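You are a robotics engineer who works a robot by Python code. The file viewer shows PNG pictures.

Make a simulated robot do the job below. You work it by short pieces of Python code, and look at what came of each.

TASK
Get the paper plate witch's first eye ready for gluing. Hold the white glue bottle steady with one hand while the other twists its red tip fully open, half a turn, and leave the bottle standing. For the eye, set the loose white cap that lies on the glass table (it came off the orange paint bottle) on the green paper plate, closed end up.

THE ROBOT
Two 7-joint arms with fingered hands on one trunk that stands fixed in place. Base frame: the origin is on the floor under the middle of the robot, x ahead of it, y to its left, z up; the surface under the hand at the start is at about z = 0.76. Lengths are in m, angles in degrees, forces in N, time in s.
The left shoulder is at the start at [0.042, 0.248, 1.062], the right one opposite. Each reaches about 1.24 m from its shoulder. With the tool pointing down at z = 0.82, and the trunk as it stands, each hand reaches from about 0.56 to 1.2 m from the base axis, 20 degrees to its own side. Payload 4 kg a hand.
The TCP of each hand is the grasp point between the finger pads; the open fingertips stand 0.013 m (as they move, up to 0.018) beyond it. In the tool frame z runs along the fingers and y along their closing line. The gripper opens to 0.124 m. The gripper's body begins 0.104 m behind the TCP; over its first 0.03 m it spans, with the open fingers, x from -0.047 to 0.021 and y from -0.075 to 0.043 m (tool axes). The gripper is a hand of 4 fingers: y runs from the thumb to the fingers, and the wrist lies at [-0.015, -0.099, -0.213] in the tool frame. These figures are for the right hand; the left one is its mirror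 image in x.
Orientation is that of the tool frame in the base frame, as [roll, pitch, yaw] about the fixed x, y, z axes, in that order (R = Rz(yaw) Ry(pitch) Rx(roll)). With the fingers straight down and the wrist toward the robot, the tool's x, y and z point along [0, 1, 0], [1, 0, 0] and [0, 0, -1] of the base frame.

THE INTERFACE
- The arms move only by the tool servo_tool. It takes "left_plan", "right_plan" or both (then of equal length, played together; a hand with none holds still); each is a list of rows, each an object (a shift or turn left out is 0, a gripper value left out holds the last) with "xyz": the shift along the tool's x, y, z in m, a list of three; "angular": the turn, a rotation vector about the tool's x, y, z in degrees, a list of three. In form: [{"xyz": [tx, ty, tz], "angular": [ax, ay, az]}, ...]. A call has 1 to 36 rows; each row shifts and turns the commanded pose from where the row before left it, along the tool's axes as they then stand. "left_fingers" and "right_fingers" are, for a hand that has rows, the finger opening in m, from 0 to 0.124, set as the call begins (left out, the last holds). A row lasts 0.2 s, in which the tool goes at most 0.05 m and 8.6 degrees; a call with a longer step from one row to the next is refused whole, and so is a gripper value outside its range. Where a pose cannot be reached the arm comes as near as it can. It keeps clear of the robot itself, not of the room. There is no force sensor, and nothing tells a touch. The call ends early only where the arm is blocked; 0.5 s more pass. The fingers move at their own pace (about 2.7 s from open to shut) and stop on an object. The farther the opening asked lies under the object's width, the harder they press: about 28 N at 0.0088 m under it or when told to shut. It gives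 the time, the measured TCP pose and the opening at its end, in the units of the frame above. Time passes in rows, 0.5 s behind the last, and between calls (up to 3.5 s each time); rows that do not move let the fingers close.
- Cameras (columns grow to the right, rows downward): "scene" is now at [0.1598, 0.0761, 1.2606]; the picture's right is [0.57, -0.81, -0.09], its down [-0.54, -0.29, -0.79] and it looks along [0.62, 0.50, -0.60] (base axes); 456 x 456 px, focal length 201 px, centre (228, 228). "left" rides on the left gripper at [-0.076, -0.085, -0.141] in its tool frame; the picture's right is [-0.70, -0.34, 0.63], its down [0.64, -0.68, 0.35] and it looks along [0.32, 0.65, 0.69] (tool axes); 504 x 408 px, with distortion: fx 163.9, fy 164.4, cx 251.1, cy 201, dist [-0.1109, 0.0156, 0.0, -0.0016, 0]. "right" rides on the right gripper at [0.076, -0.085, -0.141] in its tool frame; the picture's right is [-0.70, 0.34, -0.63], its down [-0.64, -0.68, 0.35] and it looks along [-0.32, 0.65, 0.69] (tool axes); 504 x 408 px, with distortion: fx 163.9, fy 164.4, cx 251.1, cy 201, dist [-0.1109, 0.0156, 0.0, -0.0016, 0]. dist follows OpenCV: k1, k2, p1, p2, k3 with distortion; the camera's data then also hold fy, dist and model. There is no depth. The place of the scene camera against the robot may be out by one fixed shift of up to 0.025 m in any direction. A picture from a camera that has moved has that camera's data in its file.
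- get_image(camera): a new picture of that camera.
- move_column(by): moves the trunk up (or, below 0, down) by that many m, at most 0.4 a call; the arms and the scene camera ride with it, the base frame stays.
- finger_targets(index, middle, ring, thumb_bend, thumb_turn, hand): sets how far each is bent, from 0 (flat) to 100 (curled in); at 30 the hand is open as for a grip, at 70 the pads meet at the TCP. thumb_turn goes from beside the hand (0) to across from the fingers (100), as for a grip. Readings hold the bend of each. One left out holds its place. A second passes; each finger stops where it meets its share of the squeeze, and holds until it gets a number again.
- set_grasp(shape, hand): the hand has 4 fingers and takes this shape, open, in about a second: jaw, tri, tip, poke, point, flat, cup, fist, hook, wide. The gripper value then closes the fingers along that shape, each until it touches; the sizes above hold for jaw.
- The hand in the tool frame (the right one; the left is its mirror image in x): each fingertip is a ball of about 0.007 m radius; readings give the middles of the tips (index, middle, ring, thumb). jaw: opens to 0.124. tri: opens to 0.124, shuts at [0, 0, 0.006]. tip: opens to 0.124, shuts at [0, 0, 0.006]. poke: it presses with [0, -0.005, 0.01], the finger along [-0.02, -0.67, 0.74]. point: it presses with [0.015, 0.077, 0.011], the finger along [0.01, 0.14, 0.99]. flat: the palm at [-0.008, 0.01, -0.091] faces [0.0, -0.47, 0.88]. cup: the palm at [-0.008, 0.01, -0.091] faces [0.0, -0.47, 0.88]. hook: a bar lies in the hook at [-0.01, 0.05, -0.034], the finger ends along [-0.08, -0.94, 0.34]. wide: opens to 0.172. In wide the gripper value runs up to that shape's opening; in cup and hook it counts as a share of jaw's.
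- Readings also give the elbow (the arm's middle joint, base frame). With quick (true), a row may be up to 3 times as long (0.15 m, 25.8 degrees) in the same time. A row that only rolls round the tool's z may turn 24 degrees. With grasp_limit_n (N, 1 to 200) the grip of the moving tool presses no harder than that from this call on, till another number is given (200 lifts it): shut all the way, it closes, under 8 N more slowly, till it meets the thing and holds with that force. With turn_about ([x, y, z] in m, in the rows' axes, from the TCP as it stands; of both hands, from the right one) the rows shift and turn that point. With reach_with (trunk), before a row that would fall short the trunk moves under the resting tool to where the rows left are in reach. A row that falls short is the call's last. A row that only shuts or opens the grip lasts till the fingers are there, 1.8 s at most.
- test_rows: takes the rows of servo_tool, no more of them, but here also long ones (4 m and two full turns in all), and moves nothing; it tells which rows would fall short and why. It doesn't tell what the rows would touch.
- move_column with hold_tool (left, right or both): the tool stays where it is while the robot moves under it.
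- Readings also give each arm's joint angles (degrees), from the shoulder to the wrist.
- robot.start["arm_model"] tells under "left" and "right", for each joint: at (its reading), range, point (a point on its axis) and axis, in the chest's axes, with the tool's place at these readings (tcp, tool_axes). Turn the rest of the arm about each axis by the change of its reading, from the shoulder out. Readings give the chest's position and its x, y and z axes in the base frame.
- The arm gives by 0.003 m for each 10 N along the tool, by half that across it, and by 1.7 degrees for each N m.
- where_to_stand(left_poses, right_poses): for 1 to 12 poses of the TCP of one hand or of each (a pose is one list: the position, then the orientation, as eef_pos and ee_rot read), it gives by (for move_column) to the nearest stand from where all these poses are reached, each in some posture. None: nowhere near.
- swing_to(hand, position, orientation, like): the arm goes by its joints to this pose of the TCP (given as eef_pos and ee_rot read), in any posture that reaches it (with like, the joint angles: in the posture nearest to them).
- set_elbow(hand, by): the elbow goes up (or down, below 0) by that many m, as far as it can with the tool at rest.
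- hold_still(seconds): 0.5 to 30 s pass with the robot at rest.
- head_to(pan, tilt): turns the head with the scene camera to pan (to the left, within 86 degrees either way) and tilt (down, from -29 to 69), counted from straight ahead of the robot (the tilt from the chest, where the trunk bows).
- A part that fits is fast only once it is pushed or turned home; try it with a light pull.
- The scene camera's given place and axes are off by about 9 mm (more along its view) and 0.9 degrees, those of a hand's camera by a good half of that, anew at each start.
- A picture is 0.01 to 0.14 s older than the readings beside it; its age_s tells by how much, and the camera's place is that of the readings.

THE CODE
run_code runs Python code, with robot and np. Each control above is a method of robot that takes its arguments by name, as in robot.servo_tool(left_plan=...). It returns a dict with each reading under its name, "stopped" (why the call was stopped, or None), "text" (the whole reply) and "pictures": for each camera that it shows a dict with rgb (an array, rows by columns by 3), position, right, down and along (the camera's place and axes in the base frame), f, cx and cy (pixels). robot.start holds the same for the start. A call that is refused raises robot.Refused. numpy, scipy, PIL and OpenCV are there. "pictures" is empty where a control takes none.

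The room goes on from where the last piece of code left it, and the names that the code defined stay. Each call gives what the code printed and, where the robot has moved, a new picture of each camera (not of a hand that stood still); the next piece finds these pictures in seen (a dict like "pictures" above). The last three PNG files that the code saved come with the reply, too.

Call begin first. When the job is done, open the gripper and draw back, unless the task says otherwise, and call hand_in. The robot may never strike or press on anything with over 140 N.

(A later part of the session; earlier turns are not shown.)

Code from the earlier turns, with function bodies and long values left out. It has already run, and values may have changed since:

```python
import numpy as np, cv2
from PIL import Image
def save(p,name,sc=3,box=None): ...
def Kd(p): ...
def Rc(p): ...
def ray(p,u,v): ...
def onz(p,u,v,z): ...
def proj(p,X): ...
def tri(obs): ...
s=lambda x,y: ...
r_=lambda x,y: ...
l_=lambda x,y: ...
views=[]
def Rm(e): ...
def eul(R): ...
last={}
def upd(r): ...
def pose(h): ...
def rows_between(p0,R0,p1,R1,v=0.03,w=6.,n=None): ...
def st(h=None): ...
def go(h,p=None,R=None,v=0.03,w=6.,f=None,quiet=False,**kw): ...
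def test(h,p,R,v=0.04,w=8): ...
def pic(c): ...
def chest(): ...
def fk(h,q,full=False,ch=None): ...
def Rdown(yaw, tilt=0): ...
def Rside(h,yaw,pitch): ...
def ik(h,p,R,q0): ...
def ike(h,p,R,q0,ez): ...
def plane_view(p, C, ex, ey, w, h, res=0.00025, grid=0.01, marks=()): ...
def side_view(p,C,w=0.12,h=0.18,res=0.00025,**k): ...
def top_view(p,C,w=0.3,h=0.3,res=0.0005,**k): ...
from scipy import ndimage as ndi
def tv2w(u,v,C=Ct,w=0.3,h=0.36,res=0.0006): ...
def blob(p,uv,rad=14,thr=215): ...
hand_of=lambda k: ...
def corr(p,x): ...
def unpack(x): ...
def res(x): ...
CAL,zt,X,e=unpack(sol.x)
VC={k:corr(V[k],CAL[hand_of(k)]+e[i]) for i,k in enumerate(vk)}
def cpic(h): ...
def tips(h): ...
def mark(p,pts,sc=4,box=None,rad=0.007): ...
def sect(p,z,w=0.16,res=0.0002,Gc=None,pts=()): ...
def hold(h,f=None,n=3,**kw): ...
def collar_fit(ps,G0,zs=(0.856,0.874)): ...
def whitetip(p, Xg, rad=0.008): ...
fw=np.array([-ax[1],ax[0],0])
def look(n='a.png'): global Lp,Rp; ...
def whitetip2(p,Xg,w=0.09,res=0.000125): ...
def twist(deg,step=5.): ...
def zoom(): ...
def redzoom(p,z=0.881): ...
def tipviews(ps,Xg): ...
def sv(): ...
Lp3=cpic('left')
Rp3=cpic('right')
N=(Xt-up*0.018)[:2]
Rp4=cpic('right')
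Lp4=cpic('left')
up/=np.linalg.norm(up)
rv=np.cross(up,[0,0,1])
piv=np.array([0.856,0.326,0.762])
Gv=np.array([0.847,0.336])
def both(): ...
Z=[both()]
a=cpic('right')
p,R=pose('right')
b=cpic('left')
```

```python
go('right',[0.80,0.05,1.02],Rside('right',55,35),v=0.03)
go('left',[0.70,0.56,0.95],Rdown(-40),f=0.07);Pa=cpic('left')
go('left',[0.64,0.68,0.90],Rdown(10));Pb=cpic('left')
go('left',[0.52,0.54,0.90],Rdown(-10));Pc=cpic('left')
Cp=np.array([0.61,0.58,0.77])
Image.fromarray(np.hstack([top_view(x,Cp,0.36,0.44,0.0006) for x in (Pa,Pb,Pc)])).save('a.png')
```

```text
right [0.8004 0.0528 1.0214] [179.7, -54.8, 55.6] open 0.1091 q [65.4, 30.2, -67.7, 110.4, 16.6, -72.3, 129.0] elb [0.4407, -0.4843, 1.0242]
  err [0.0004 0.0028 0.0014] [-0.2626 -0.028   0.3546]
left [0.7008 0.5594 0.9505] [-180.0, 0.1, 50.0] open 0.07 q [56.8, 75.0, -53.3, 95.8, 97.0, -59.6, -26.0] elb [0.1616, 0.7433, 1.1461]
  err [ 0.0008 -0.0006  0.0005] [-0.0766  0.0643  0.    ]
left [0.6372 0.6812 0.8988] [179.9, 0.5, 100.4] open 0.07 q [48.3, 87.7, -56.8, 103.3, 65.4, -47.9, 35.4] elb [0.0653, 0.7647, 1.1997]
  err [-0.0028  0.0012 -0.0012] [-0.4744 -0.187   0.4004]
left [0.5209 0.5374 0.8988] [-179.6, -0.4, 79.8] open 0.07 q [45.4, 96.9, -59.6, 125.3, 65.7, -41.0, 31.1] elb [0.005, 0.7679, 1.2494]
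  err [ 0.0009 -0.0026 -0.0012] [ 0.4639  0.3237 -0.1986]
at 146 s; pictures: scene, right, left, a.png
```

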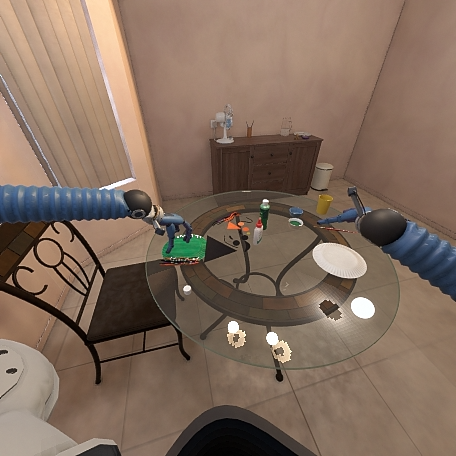

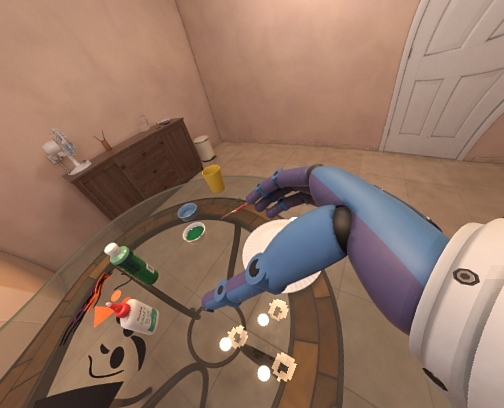

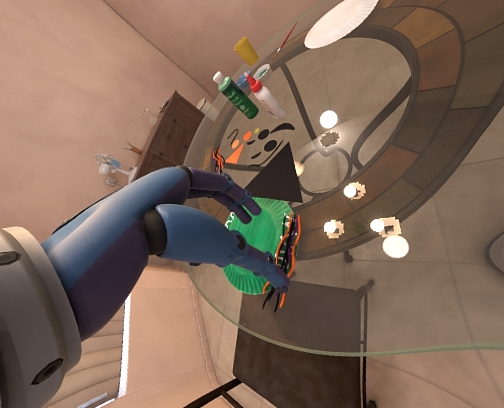

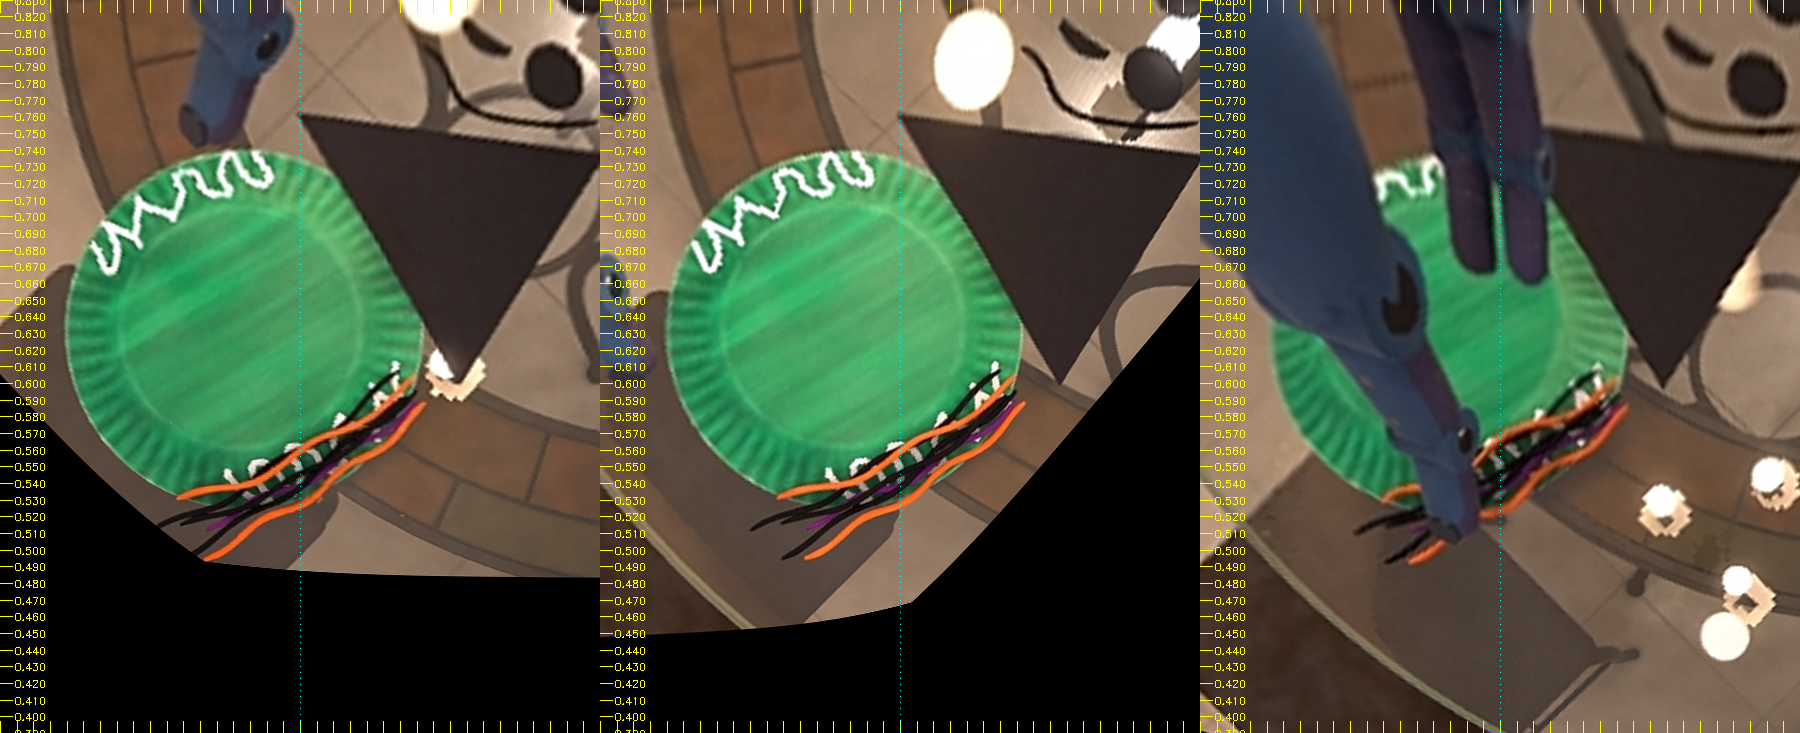

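```python
go('left',[0.49,0.47,0.86],Rdown(-40),v=0.02);Ca=cpic('left')
go('left',[0.52,0.40,0.83],Rdown(-75),v=0.02);Cb=cpic('left')
Xc=X['cap'].copy()
Image.fromarray(np.hstack([side_view(x,np.r_[Xc[:2],0.772],0.07,0.09,0.000125) for x in (Ca,Cb)]+[whitetip2(Cb,Xc)])).save('a.png')
Cp=np.array([0.633,0.614,0.775])
ims=[top_view(x,Cp,0.26,0.26,0.0005) for x in (Pa,Pb,Pc,Ca,VC['lf'],VC['V-125'])]
Image.fromarray(np.vstack([np.hstack(ims[:3]),np.hstack(ims[3:])])).save('b.png')
for x in (Pa,Pb,Pc,Ca,VC['lf'],VC['V-125'],Cb): print(x['position'])
```

```text
left [0.4925 0.4707 0.8607] [179.8, -0.2, 49.8] open 0.07 q [41.9, 94.4, -60.2, 126.2, 86.4, -35.1, -9.7] elb [0.0226, 0.7689, 1.2319]
  err [0.0025 0.0007 0.0007] [ 0.0242 -0.2818 -0.2003]
left [0.5177 0.4014 0.8289] [179.8, 0.1, 15.0] open 0.07 q [42.4, 80.2, -58.0, 118.4, 103.3, -51.5, -49.8] elb [0.1108, 0.7538, 1.1485]
  err [-0.0023  0.0014 -0.0011] [-0.2191  0.0448  0.0002]
[0.5918 0.5537 1.09  ]
[0.575  0.5927 1.038 ]
[0.4328 0.4766 1.0381]
[0.383  0.4647 1.0005]
[0.3362 0.5289 1.2913]
[0.8172 0.4442 1.1597]
[0.4272 0.4573 0.968 ]
at 150 s; pictures: scene, left, a.png, b.png
```

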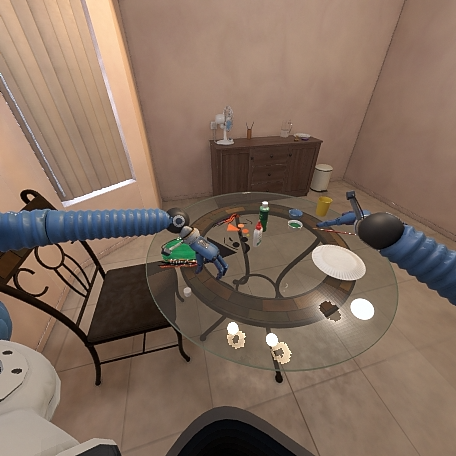

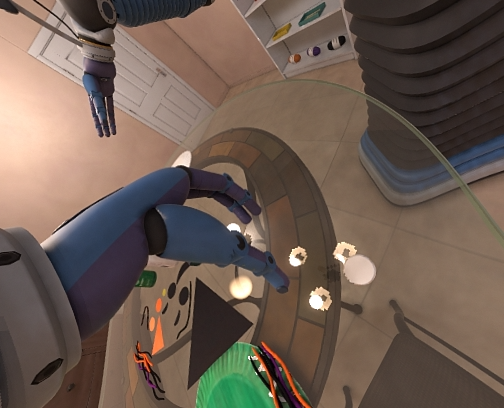

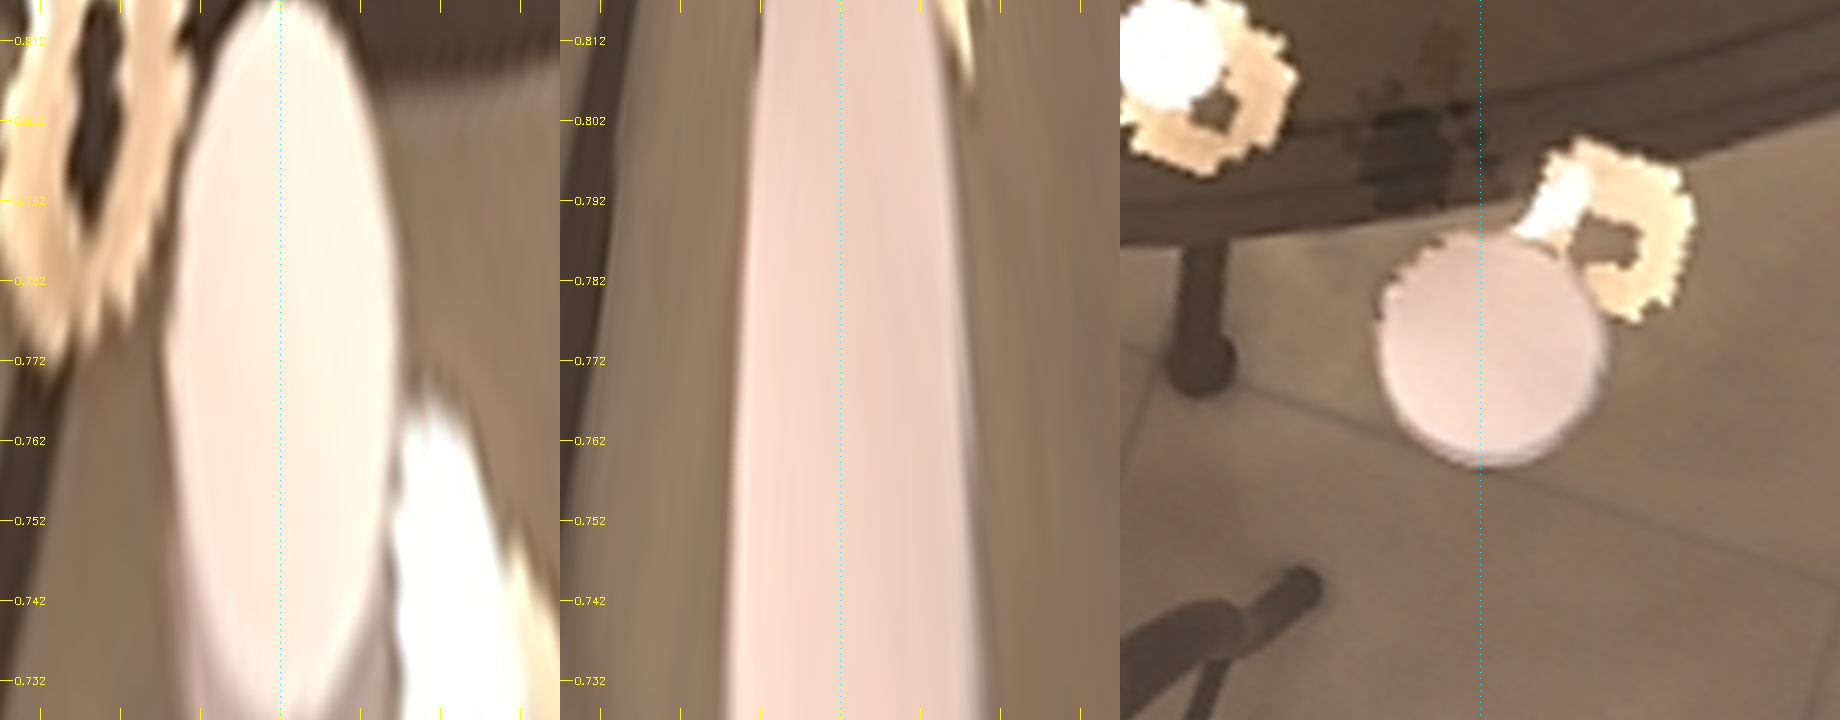

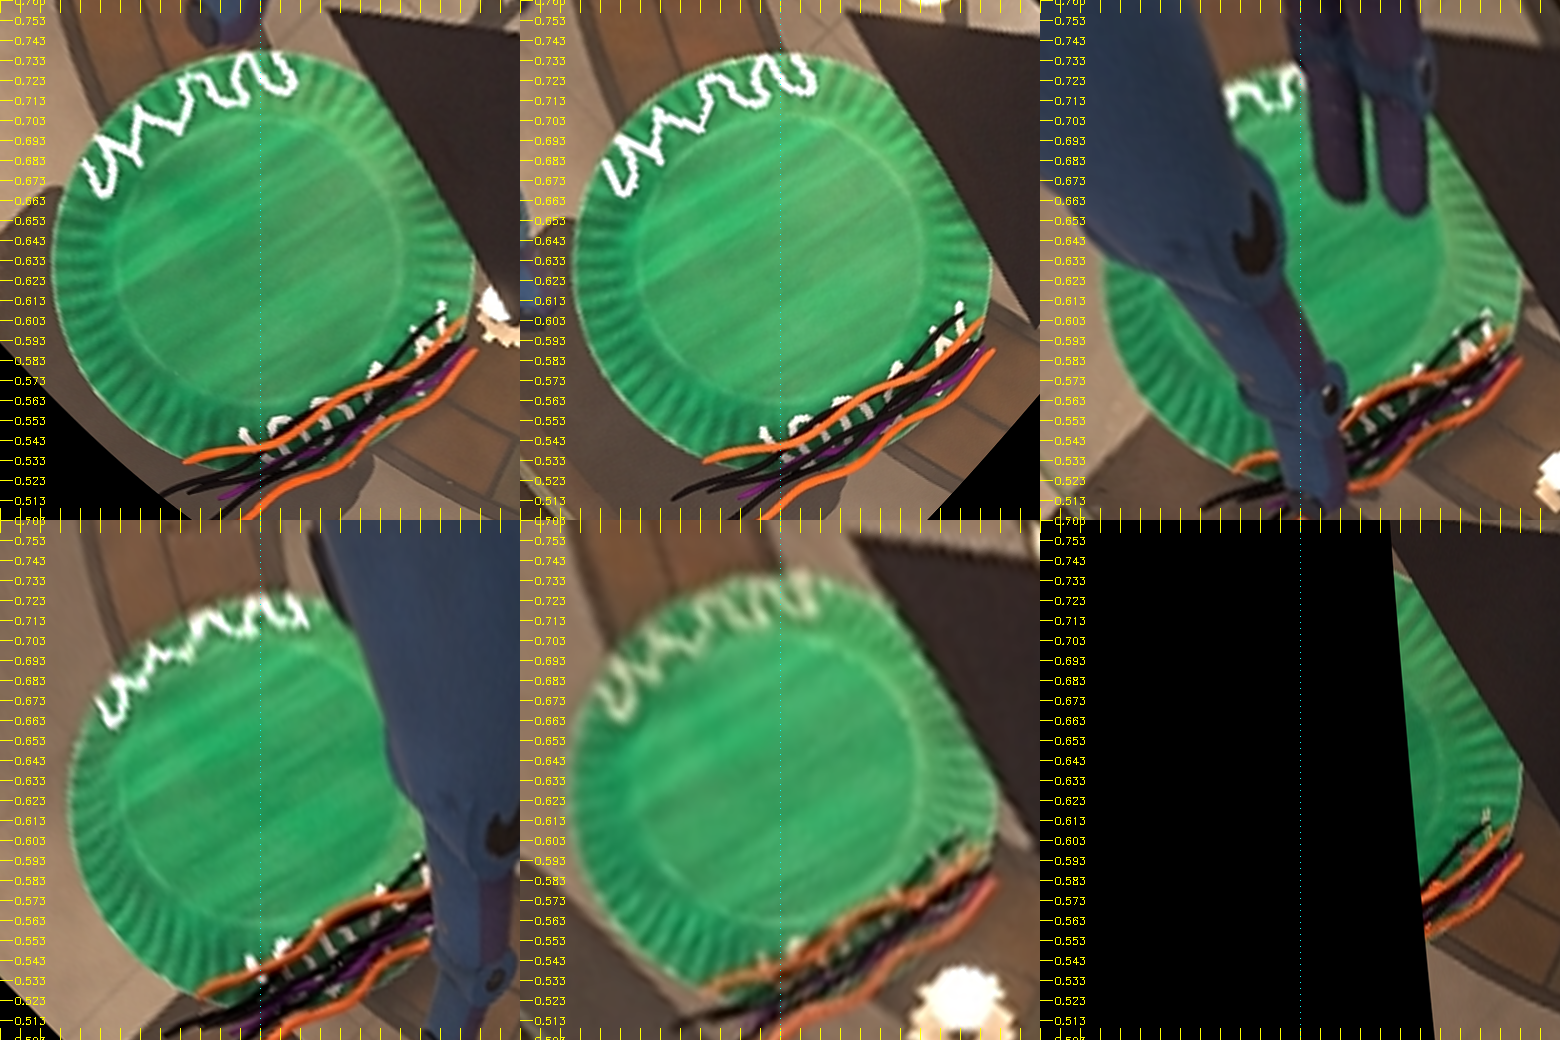

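```python
Cc=np.r_[Xc[:2],0.778]
ps=[Cb,Ca,Pc,VC['L1'],VC['V-125'],Lp3,VC['V65']]
ims=[top_view(x,Cc,0.07,0.1,0.00025) for x in ps]
for i in ims: i[200,::6]=(0,255,255)
Image.fromarray(np.hstack(ims)).save('a.png')
Image.fromarray(np.hstack([side_view(x,np.r_[Xc[:2],0.772],0.07,0.09,0.0002) for x in (VC['V-125'],Lp3,VC['V65'],views[0])])).save('b.png')
for x in ps: print(x['position'])
```

```text
[0.4272 0.4573 0.968 ]
[0.383  0.4647 1.0005]
[0.4328 0.4766 1.0381]
[0.4242 0.4231 1.0407]
[0.8172 0.4442 1.1597]
[0.826  0.4394 1.0801]
[0.8719 0.2355 1.16  ]
at 150 s; pictures: a.png, b.png
```

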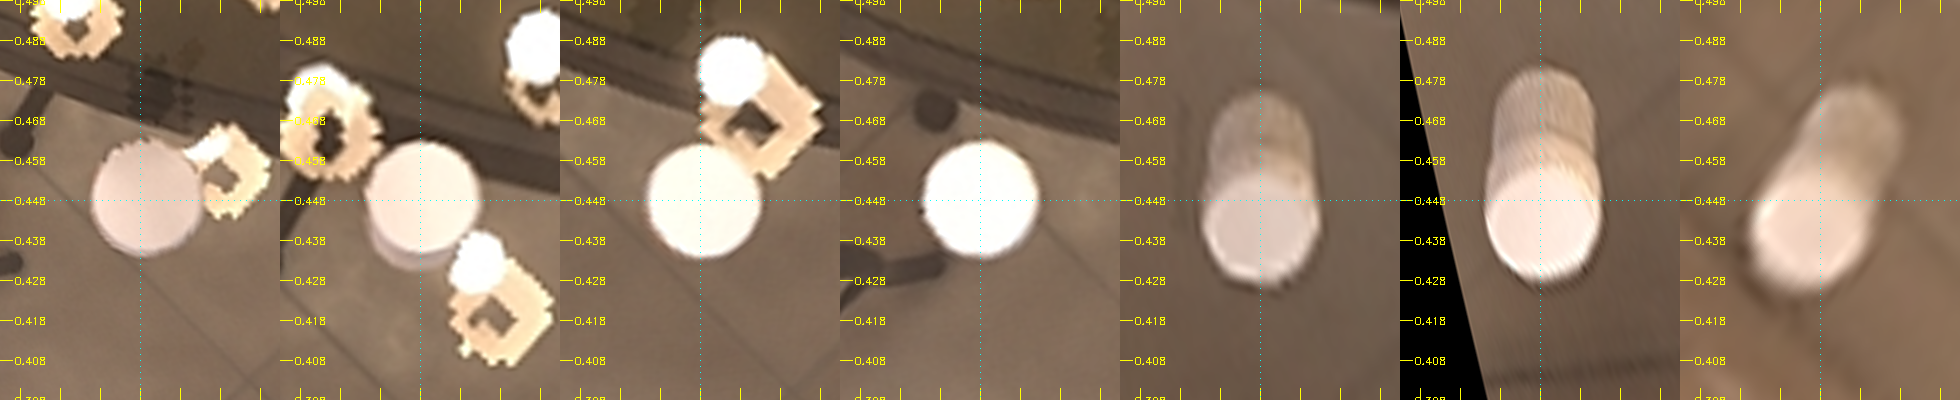

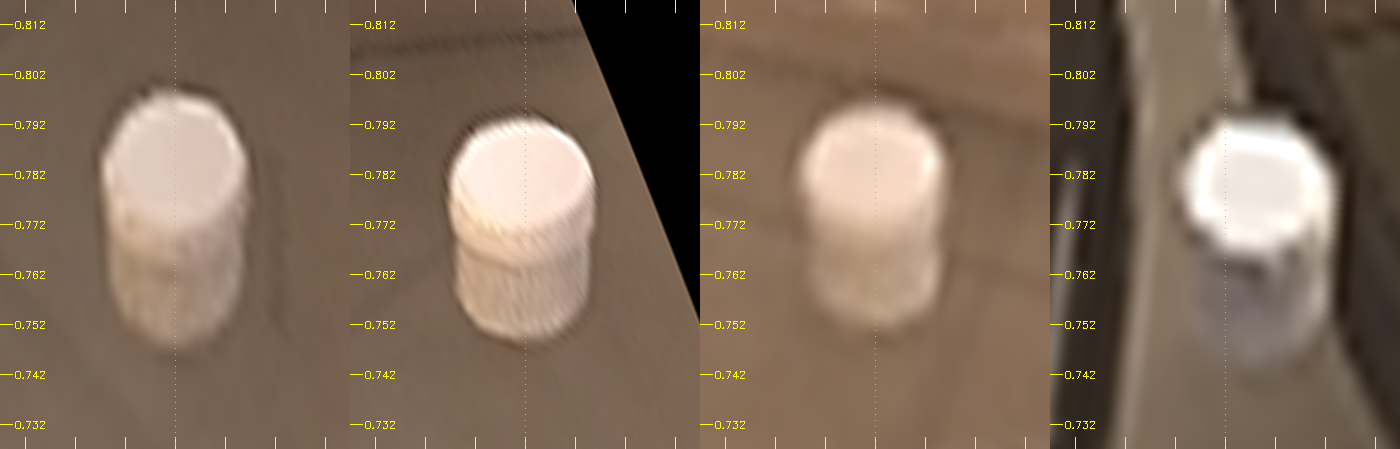

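```python
Kc=np.array([0.448,0.4465])
RC=Rdown(-25)
PC=np.r_[Kc,0.7825]-RC@np.array([0,0.002,0])
go('left',PC+[0,0,0.06],RC,v=0.02,f=0.056)
go('left',PC+[0,0,0.015],RC,v=0.01)
go('left',PC,RC,v=0.005)
def capview(K,z=0.784):
    L=cpic('left');p,R=pose('left');t=tips('left')[[0,1,3]]
    print(((t-np.r_[K,z])@R).round(4).tolist(),last['left_opening'])
    im=mark(L,list(t),8,(225,195,335,305))
    ring=np.array([[K[0]+0.014*np.cos(a),K[1]+0.014*np.sin(a),z] for a in np.linspace(0,6.283,30)])
    cv2.polylines(im,[((proj(L,ring)-(225,195)+.5)*8-.5).round().astype(np.int32)],True,(255,0,0),1)
    return im
Image.fromarray(capview(Kc)).save('a.png')
```

```text
left [0.4478 0.4463 0.8427] [179.9, -0.2, 65.3] open 0.0563 q [37.3, 96.6, -63.0, 134.5, 54.0, -33.1, 31.4] elb [0.0144, 0.768, 1.2536]
  err [ 0.0016 -0.001   0.0002] [ 0.1395 -0.1748  0.2998]
left [0.444  0.448  0.7985] [-180.0, -0.1, 64.8] open 0.0563 q [34.9, 94.3, -65.6, 132.2, 47.7, -30.6, 34.1] elb [0.0237, 0.7693, 1.2342]
  err [-0.0022  0.0007  0.001 ] [ 0.0906 -0.0424 -0.2   ]
left [0.4455 0.4472 0.7822] [179.9, -0.1, 64.7] open 0.0563 q [34.2, 92.9, -66.3, 131.2, 45.3, -30.2, 35.3] elb [0.0318, 0.7702, 1.2256]
  err [-0.0007 -0.0001 -0.0003] [ 0.048  -0.133  -0.3001]
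[[-0.0093, 0.0323, 0.0065], [0.0085, 0.0323, 0.0067], [-0.0009, -0.0384, 0.0085]] 0.0563
at 156 s; pictures: scene, left, a.png
```

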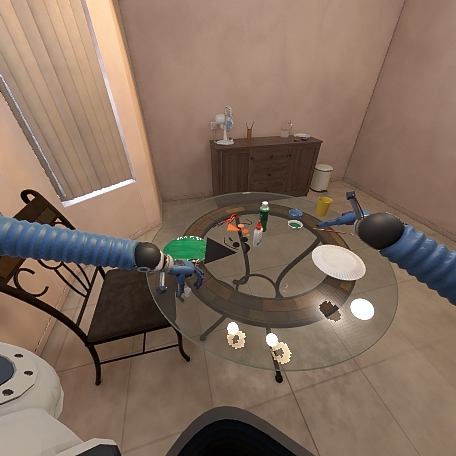

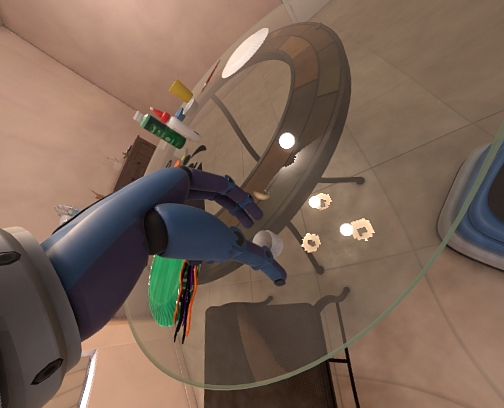

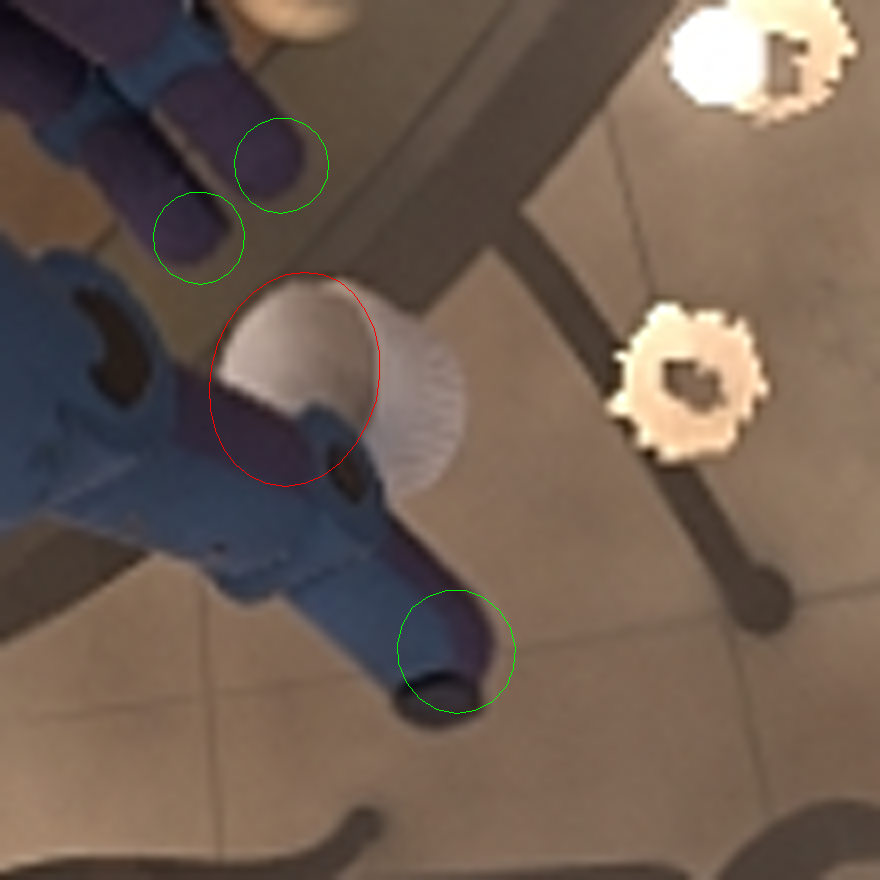

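```python
upd(robot.servo_tool(left_plan=[{'xyz':[-0.0008,0.0005,0.0015],'angular':[0,0,0]}],left_fingers=0.04,grasp_limit_n=10))
a=capview(Kc)
hold('left',0.015,n=8,grasp_limit_n=10);b=capview(Kc);print(last['left_fingertips']);st('left')
Image.fromarray(np.hstack([a,b])).save('a.png')
```

```text
[[-0.0096, 0.028, 0.0078], [0.0074, 0.0291, 0.008], [-0.0015, -0.0287, 0.0101]] 0.0411
[[-0.0102, 0.0195, 0.0077], [0.0067, 0.0188, 0.0083], [-0.0015, -0.0179, 0.0092]] 0.0213
[[-0.0089, 0.0194, 0.0049], [0.008, 0.0187, 0.0055], [0.0237, -0.0061, -0.0791], [-0.0002, -0.018, 0.0064]]
left [0.4475 0.4453 0.7812] [-180.0, -0.1, 64.8] open 0.0213 q [34.1, 92.8, -66.4, 131.2, 44.9, -30.3, 35.7] elb [0.0323, 0.7674, 1.2245]
at 159 s; pictures: scene, left, a.png
```

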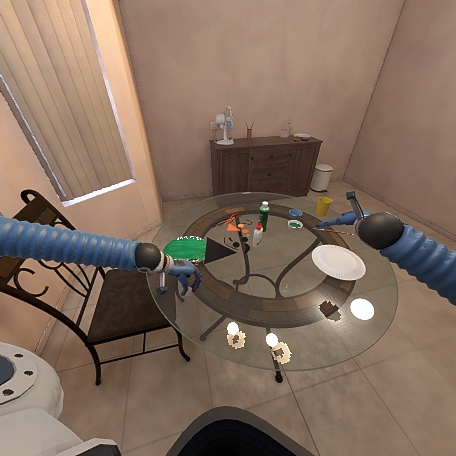

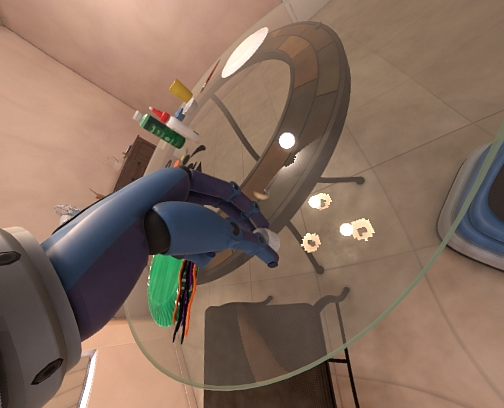

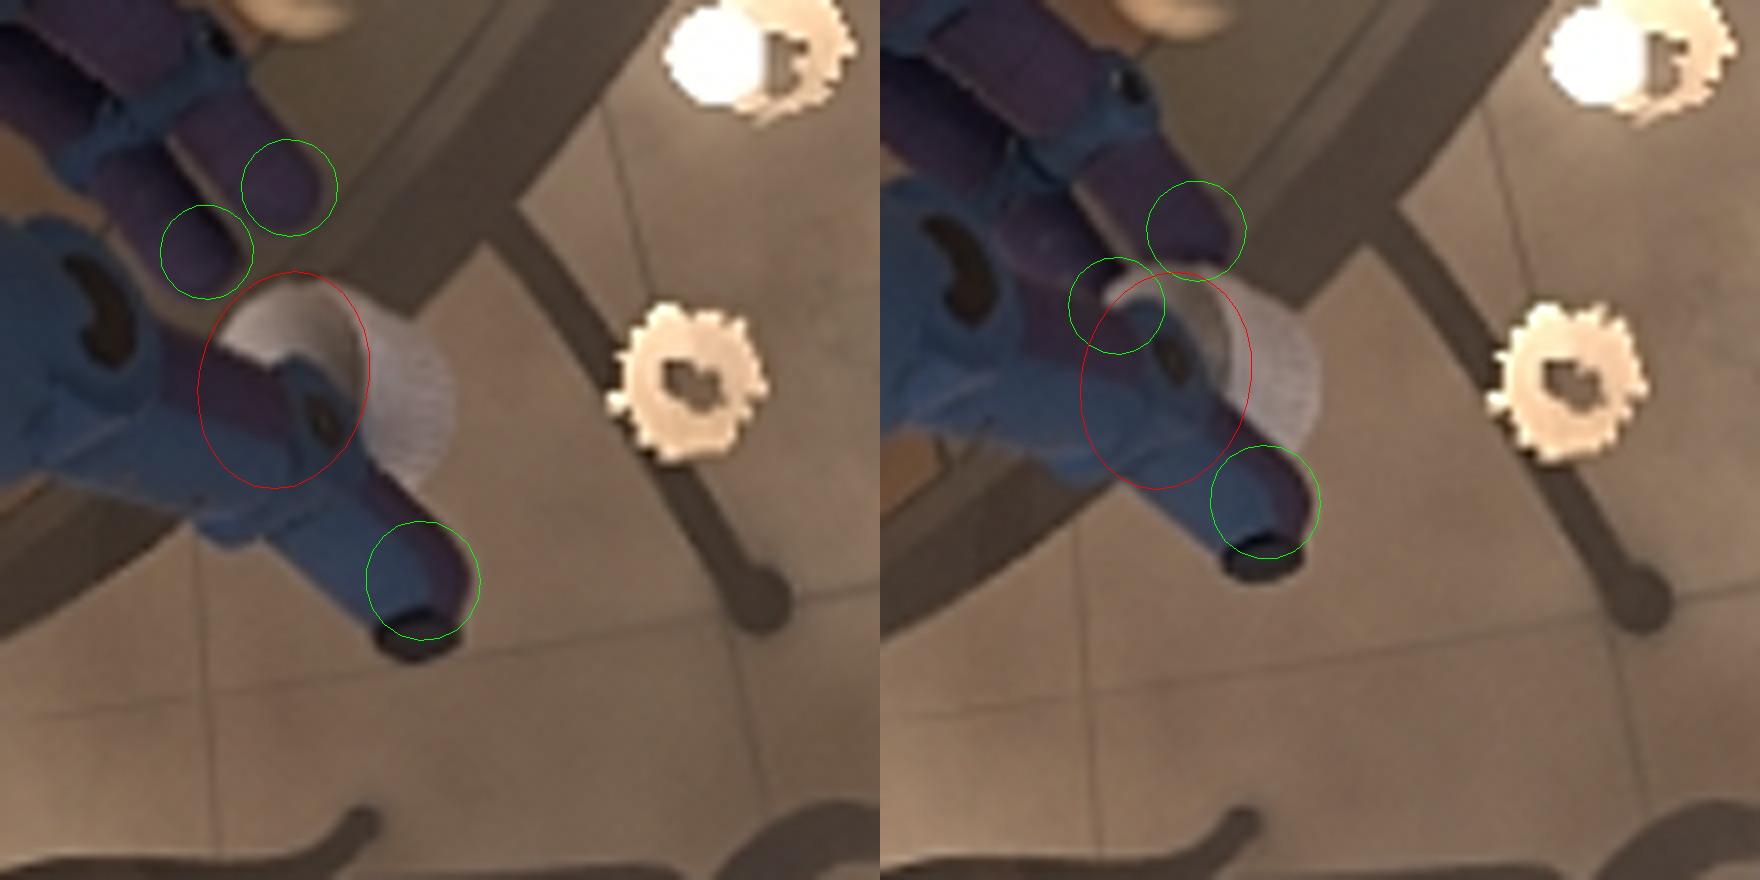

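```python
Pg,Rg=pose('left')
go('left',Pg+[0,0,0.02],RC,v=0.005)
go('left',Pg+[0.01,0.01,0.07],RC,v=0.015)
L=cpic('left');Image.fromarray(mark(L,list(tips('left')[[0,1,3]]),8,(225,195,335,305))).save('a.png')
def sweep(pa,pb,C,w,zs,maskf=None):
    out=[]
    for z in zs:
        A=[top_view(x,np.r_[C,z],w,w,0.0005,grid=0).astype(float) for x in (pa,pb)]
        m=np.ones(A[0].shape[:2],bool)
        if maskf: m=maskf(A[0])&maskf(A[1])
        g=[ndi.gaussian_filter(a[...,1],2)-ndi.gaussian_filter(a[...,1],10) for a in A]
        out.append(np.corrcoef(g[0][m],g[1][m])[0,1])
    return round(zs[int(np.argmax(out))],4),round(max(out),2)
zs=np.arange(0.752,0.79,0.0005)
def gm(a):
    n=a.shape[0];yy,xx=np.mgrid[:n,:n];r=np.hypot(yy-n/2,xx-n/2)*0.0005
    return ndi.binary_erosion((a[...,1]>a[...,0]+15)&(a[...,1]>a[...,2]+10),iterations=22)&(r<0.076)
for pa,pb,nm in ((Pa,Ca,'Pa-Ca'),(Pb,Ca,'Pb-Ca'),(Pa,Pc,'Pa-Pc'),(Pb,Pc,'Pb-Pc'),(Pa,VC['lf'],'Pa-lf'),(Pb,VC['Lb'],'Pb-Lb')):
    print(nm,'plate',sweep(pa,pb,[0.633,0.614],0.2,zs,gm),'hat corner',sweep(pa,pb,[0.745,0.40],0.04,zs),'disc',sweep(pa,pb,[0.789,0.424],0.05,zs))
```

```text
left [0.4482 0.4463 0.8013] [180.0, 0.1, 65.2] open 0.0212 q [34.8, 94.0, -65.0, 132.2, 48.1, -31.2, 34.3] elb [0.0256, 0.7691, 1.2352]
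  err [0.0007 0.001  0.0001] [-0.0907  0.0421  0.2   ]
left [0.4565 0.4545 0.8515] [180.0, 0.0, 65.4] open 0.0212 q [36.6, 96.9, -60.7, 133.2, 58.5, -33.2, 27.8] elb [0.0116, 0.7671, 1.2602]
  err [-0.001  -0.0008  0.0003] [-0.  -0.   0.4]
Pa-Ca plate (np.float64(0.7735), np.float64(0.87)) hat corner (np.float64(0.763), np.float64(0.13)) disc (np.float64(0.7625), np.float64(0.52))
Pb-Ca plate (np.float64(0.7735), np.float64(0.91)) hat corner (np.float64(0.7615), np.float64(0.21)) disc (np.float64(0.762), np.float64(0.47))
Pa-Pc plate (np.float64(0.7745), np.float64(0.77)) hat corner (np.float64(0.7635), np.float64(0.79)) disc (np.float64(0.7625), np.float64(0.86))
Pb-Pc plate (np.float64(0.774), np.float64(0.83)) hat corner (np.float64(0.7635), np.float64(0.92)) disc (np.float64(0.7635), np.float64(0.74))
Pa-lf plate (np.float64(0.776), np.float64(0.85)) hat corner (np.float64(0.764), np.float64(0.71)) disc (np.float64(0.764), np.float64(0.74))
Pb-Lb plate (np.float64(0.776), np.float64(0.93)) hat corner (np.float64(0.7625), np.float64(0.91)) disc (np.float64(0.7605), np.float64(0.51))
at 161 s; pictures: scene, left, a.png
```

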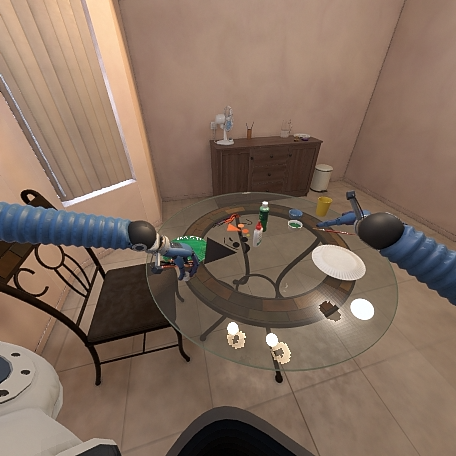

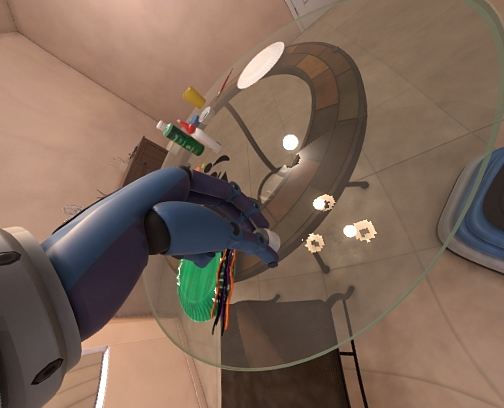

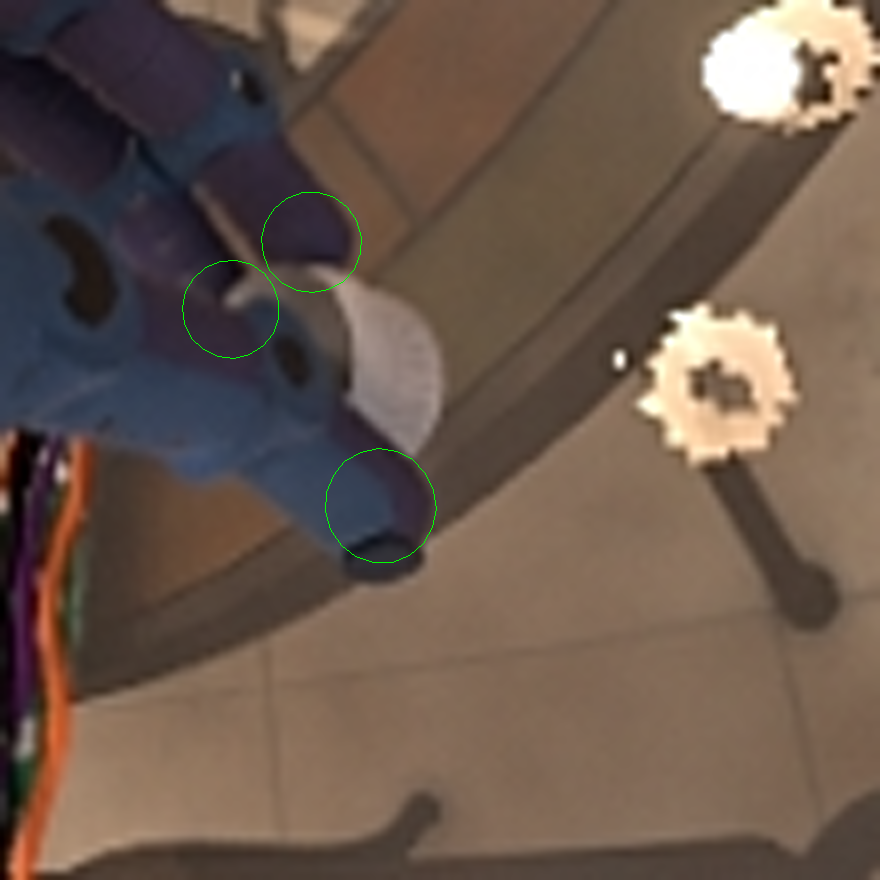

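```python
E=np.array([0.624,0.592])
PE=np.r_[E,Pg[2]+0.0122]-RC@np.array([0,0.002,0])
go('left',PE+[0,0,0.055],RC,v=0.025)
go('left',PE+[0,0,0.010],RC,v=0.012)
go('left',PE+[0,0,0.003],RC,v=0.004)
go('left',PE,RC,v=0.002)
a=capview(E,0.796)
Image.fromarray(a).save('a.png')
```

```text
left [0.6249 0.5923 0.847 ] [180.0, 0.0, 64.8] open 0.0216 q [39.9, 84.3, -52.5, 104.0, 87.8, -40.8, -9.5] elb [0.082, 0.7605, 1.1713]
  err [ 0.0027 -0.0005 -0.0014] [-0.  -0.  -0.2]
left [0.6202 0.5933 0.8044] [180.0, -0.1, 64.8] open 0.0212 q [38.2, 82.9, -55.4, 102.3, 86.3, -36.7, -10.1] elb [0.0905, 0.7586, 1.1633]
  err [-0.002   0.0005  0.001 ] [ 0.0906 -0.0424 -0.2   ]
left [0.6218 0.5923 0.7954] [180.0, 0.1, 65.2] open 0.0212 q [37.9, 82.3, -55.6, 101.9, 85.5, -36.3, -9.3] elb [0.0884, 0.7602, 1.1612]
  err [-0.0004 -0.0005 -0.001 ] [-0.0907  0.0421  0.2   ]
left [0.6227 0.5927 0.7933] [180.0, 0.1, 65.2] open 0.0212 q [37.9, 82.2, -55.6, 101.7, 85.4, -36.3, -9.4] elb [0.0891, 0.7578, 1.1582]
  err [ 0.0005 -0.0001 -0.0001] [-0.0907  0.0421  0.2   ]
[[-0.0084, 0.0167, 0.0075], [0.0096, 0.0177, 0.0072], [0.0004, -0.018, 0.01]] 0.0212
at 167 s; pictures: scene, left, a.png
```

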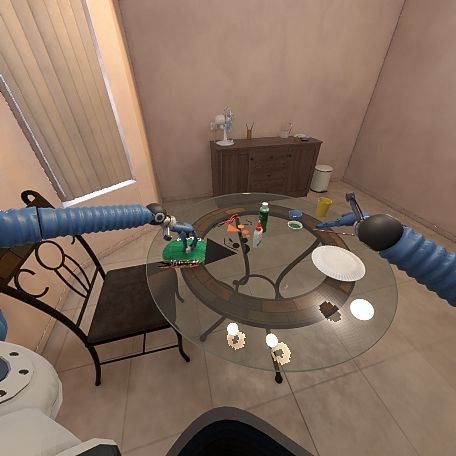

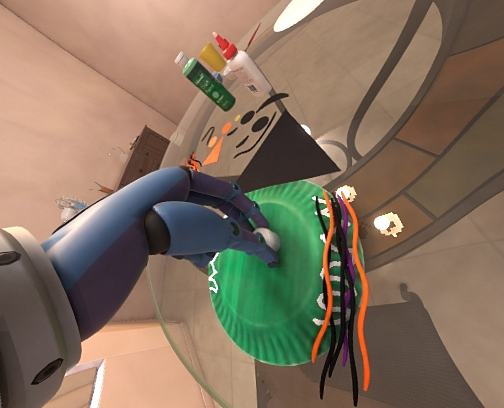

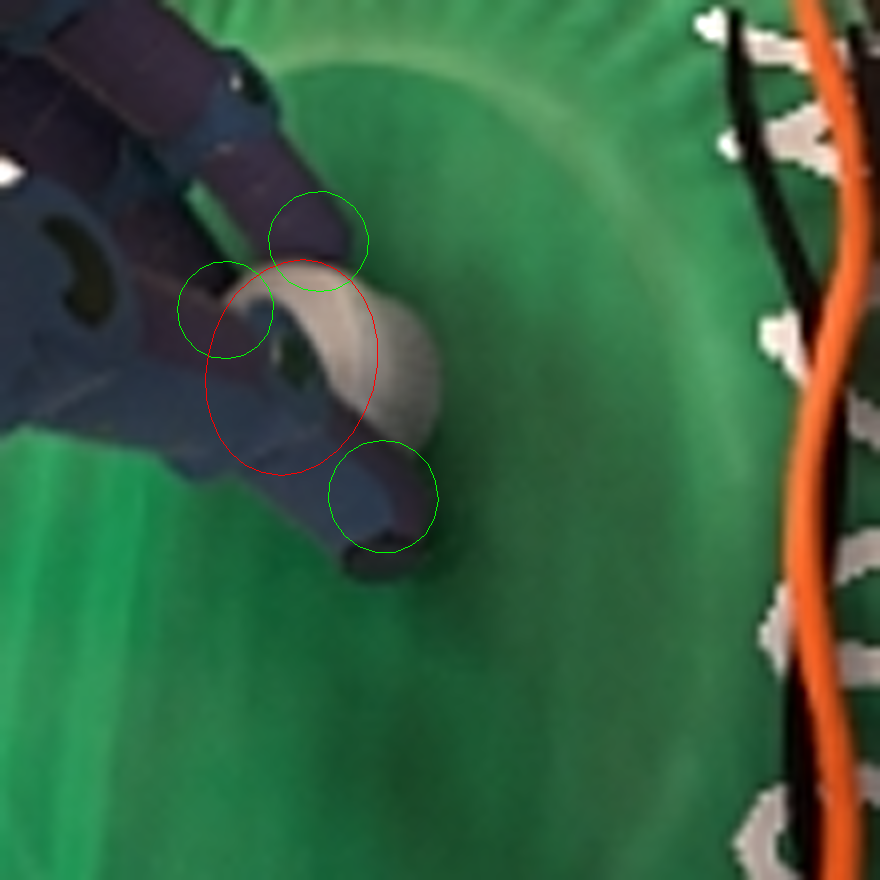

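```python
upd(robot.servo_tool(left_plan=[{'xyz':[0,0,0.00075],'angular':[0,0,0]}]*2));a=capview(E,0.796)
hold('left',0.028,n=3);hold('left',0.05,n=4);b=capview(E,0.796)
Image.fromarray(np.hstack([a,b])).save('a.png')
p,R=pose('left');go('left',p+[0,0,0.04],R,v=0.008);go('left',p+[0,0,0.13],R,v=0.02)
```

```text
[[-0.0081, 0.0167, 0.0078], [0.0099, 0.0177, 0.0075], [0.0007, -0.018, 0.0103]] 0.0215
[[-0.0075, 0.0322, 0.0103], [0.0095, 0.0325, 0.0108], [0.0003, -0.0332, 0.0119]] 0.0501
left [0.6226 0.5921 0.8318] [180.0, 0.1, 65.2] open 0.0501 q [39.8, 84.2, -53.5, 103.9, 87.0, -39.7, -8.8] elb [0.0813, 0.7616, 1.1685]
  err [-0.0017 -0.0003  0.0012] [0. 0. 0.]
left [0.6253 0.5915 0.9225] [180.0, 0.0, 65.2] open 0.0501 q [43.8, 86.4, -48.9, 106.2, 90.0, -47.5, -7.7] elb [0.0746, 0.7653, 1.1904]
  err [ 0.001  -0.0009  0.0019] [ 0.0908 -0.0419 -0.    ]
at 173 s; pictures: scene, left, a.png
```

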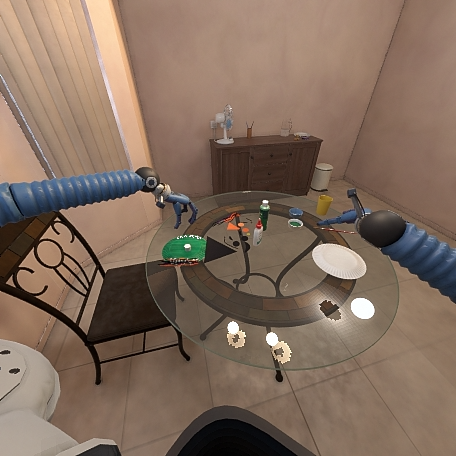

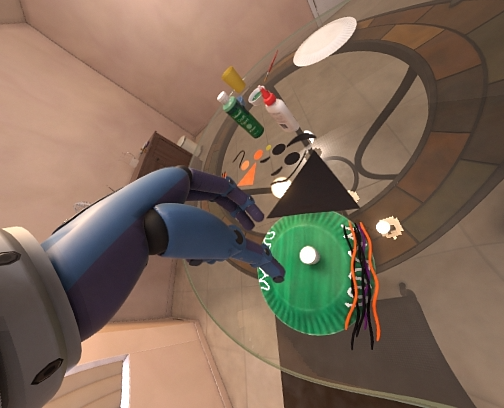

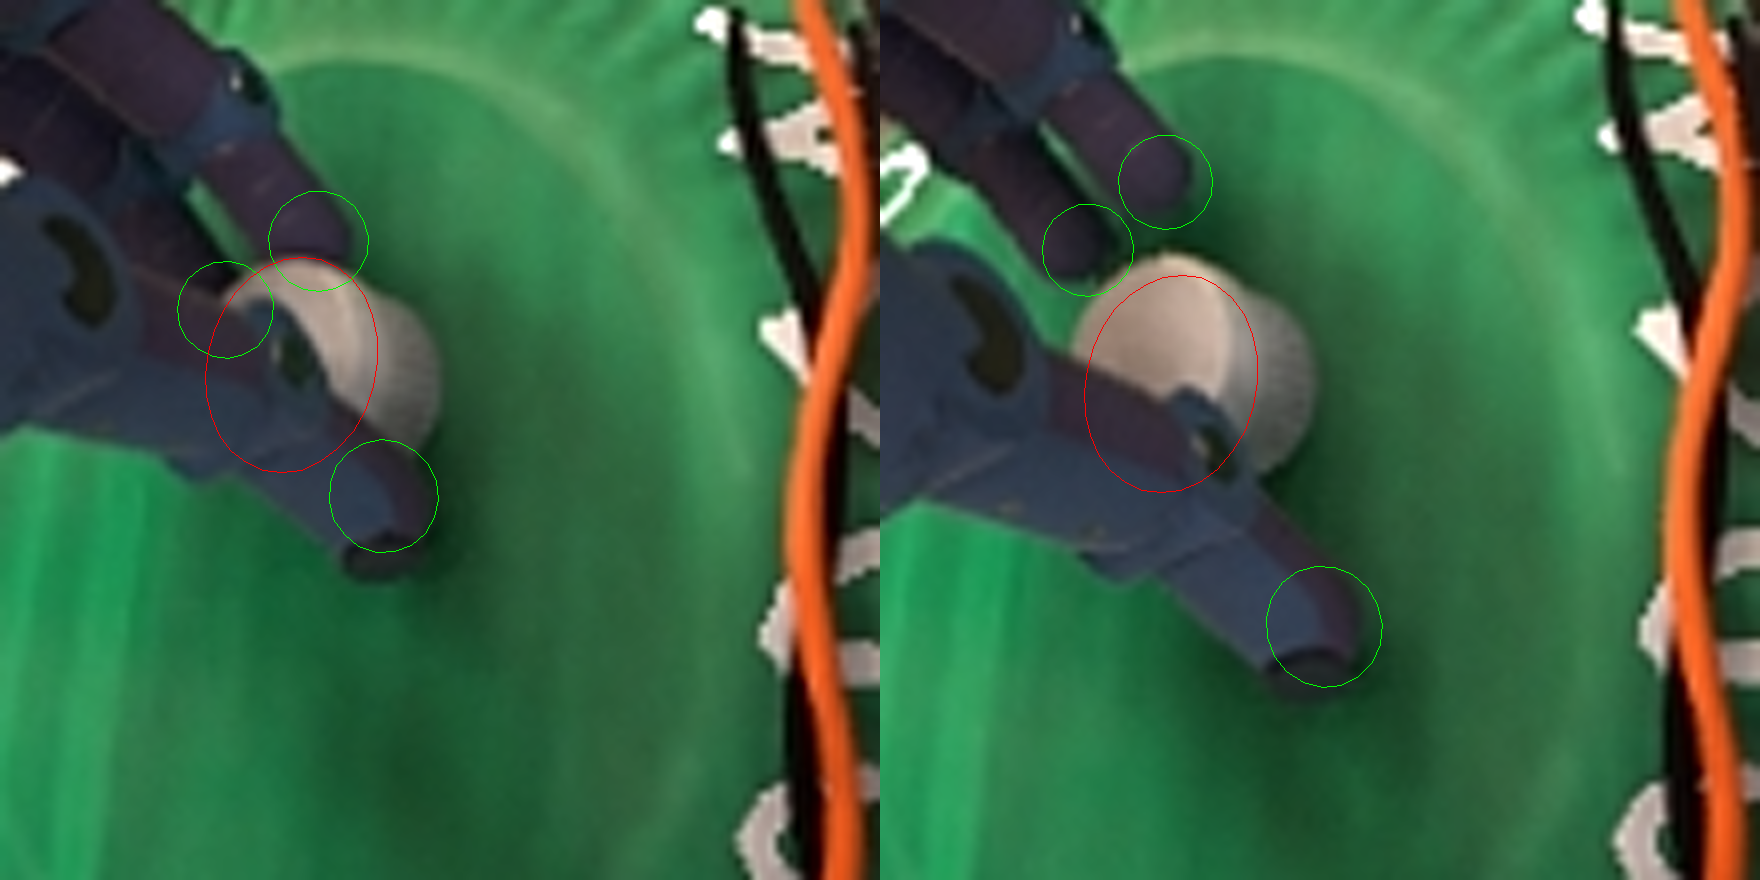

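```python
F1=cpic('left')
go('left',[0.50,0.55,1.08],Rdown(-5),v=0.03,f=0.124)
go('right',[0.72,-0.05,1.10],Rside('right',50,40),v=0.03,f=0.124)
upd(robot.hold_still(seconds=2))
F2=cpic('left');F3=pic('scene')
Cv=np.array([0.78,0.42,0.765])
Image.fromarray(np.hstack([top_view(x,Cv,0.7,0.8,0.001,grid=0) for x in (VC['lf'],F2)])).save('a.png')
Image.fromarray(np.hstack([top_view(F1,[0.633,0.614,0.774],0.3,0.3,0.0005,grid=0),side_view(F1,np.r_[Gv,0.84],0.15,0.18,0.0003)[:600]])).save('b.png')
save(F3,'c.png',4,(140,170,400,340))
```

```text
left [0.4988 0.553  1.0796] [-179.9, -0.1, 84.8] open 0.1159 q [51.5, 104.1, -46.4, 127.6, 83.9, -54.1, 27.0] elb [-0.0468, 0.76, 1.3094]
  err [-0.0012  0.003  -0.0004] [ 0.1085  0.0907 -0.1999]
right [ 0.7184 -0.0508  1.0965] [-179.7, -49.9, 49.4] open 0.1179 q [68.3, 40.5, -62.9, 125.0, 26.2, -86.7, 128.7] elb [0.4053, -0.5611, 1.0771]
  err [-0.0016 -0.0008 -0.0035] [ 0.0486  0.2119 -0.3704]
at 180 s; pictures: scene, right, left, a.png, b.png, c.png
```

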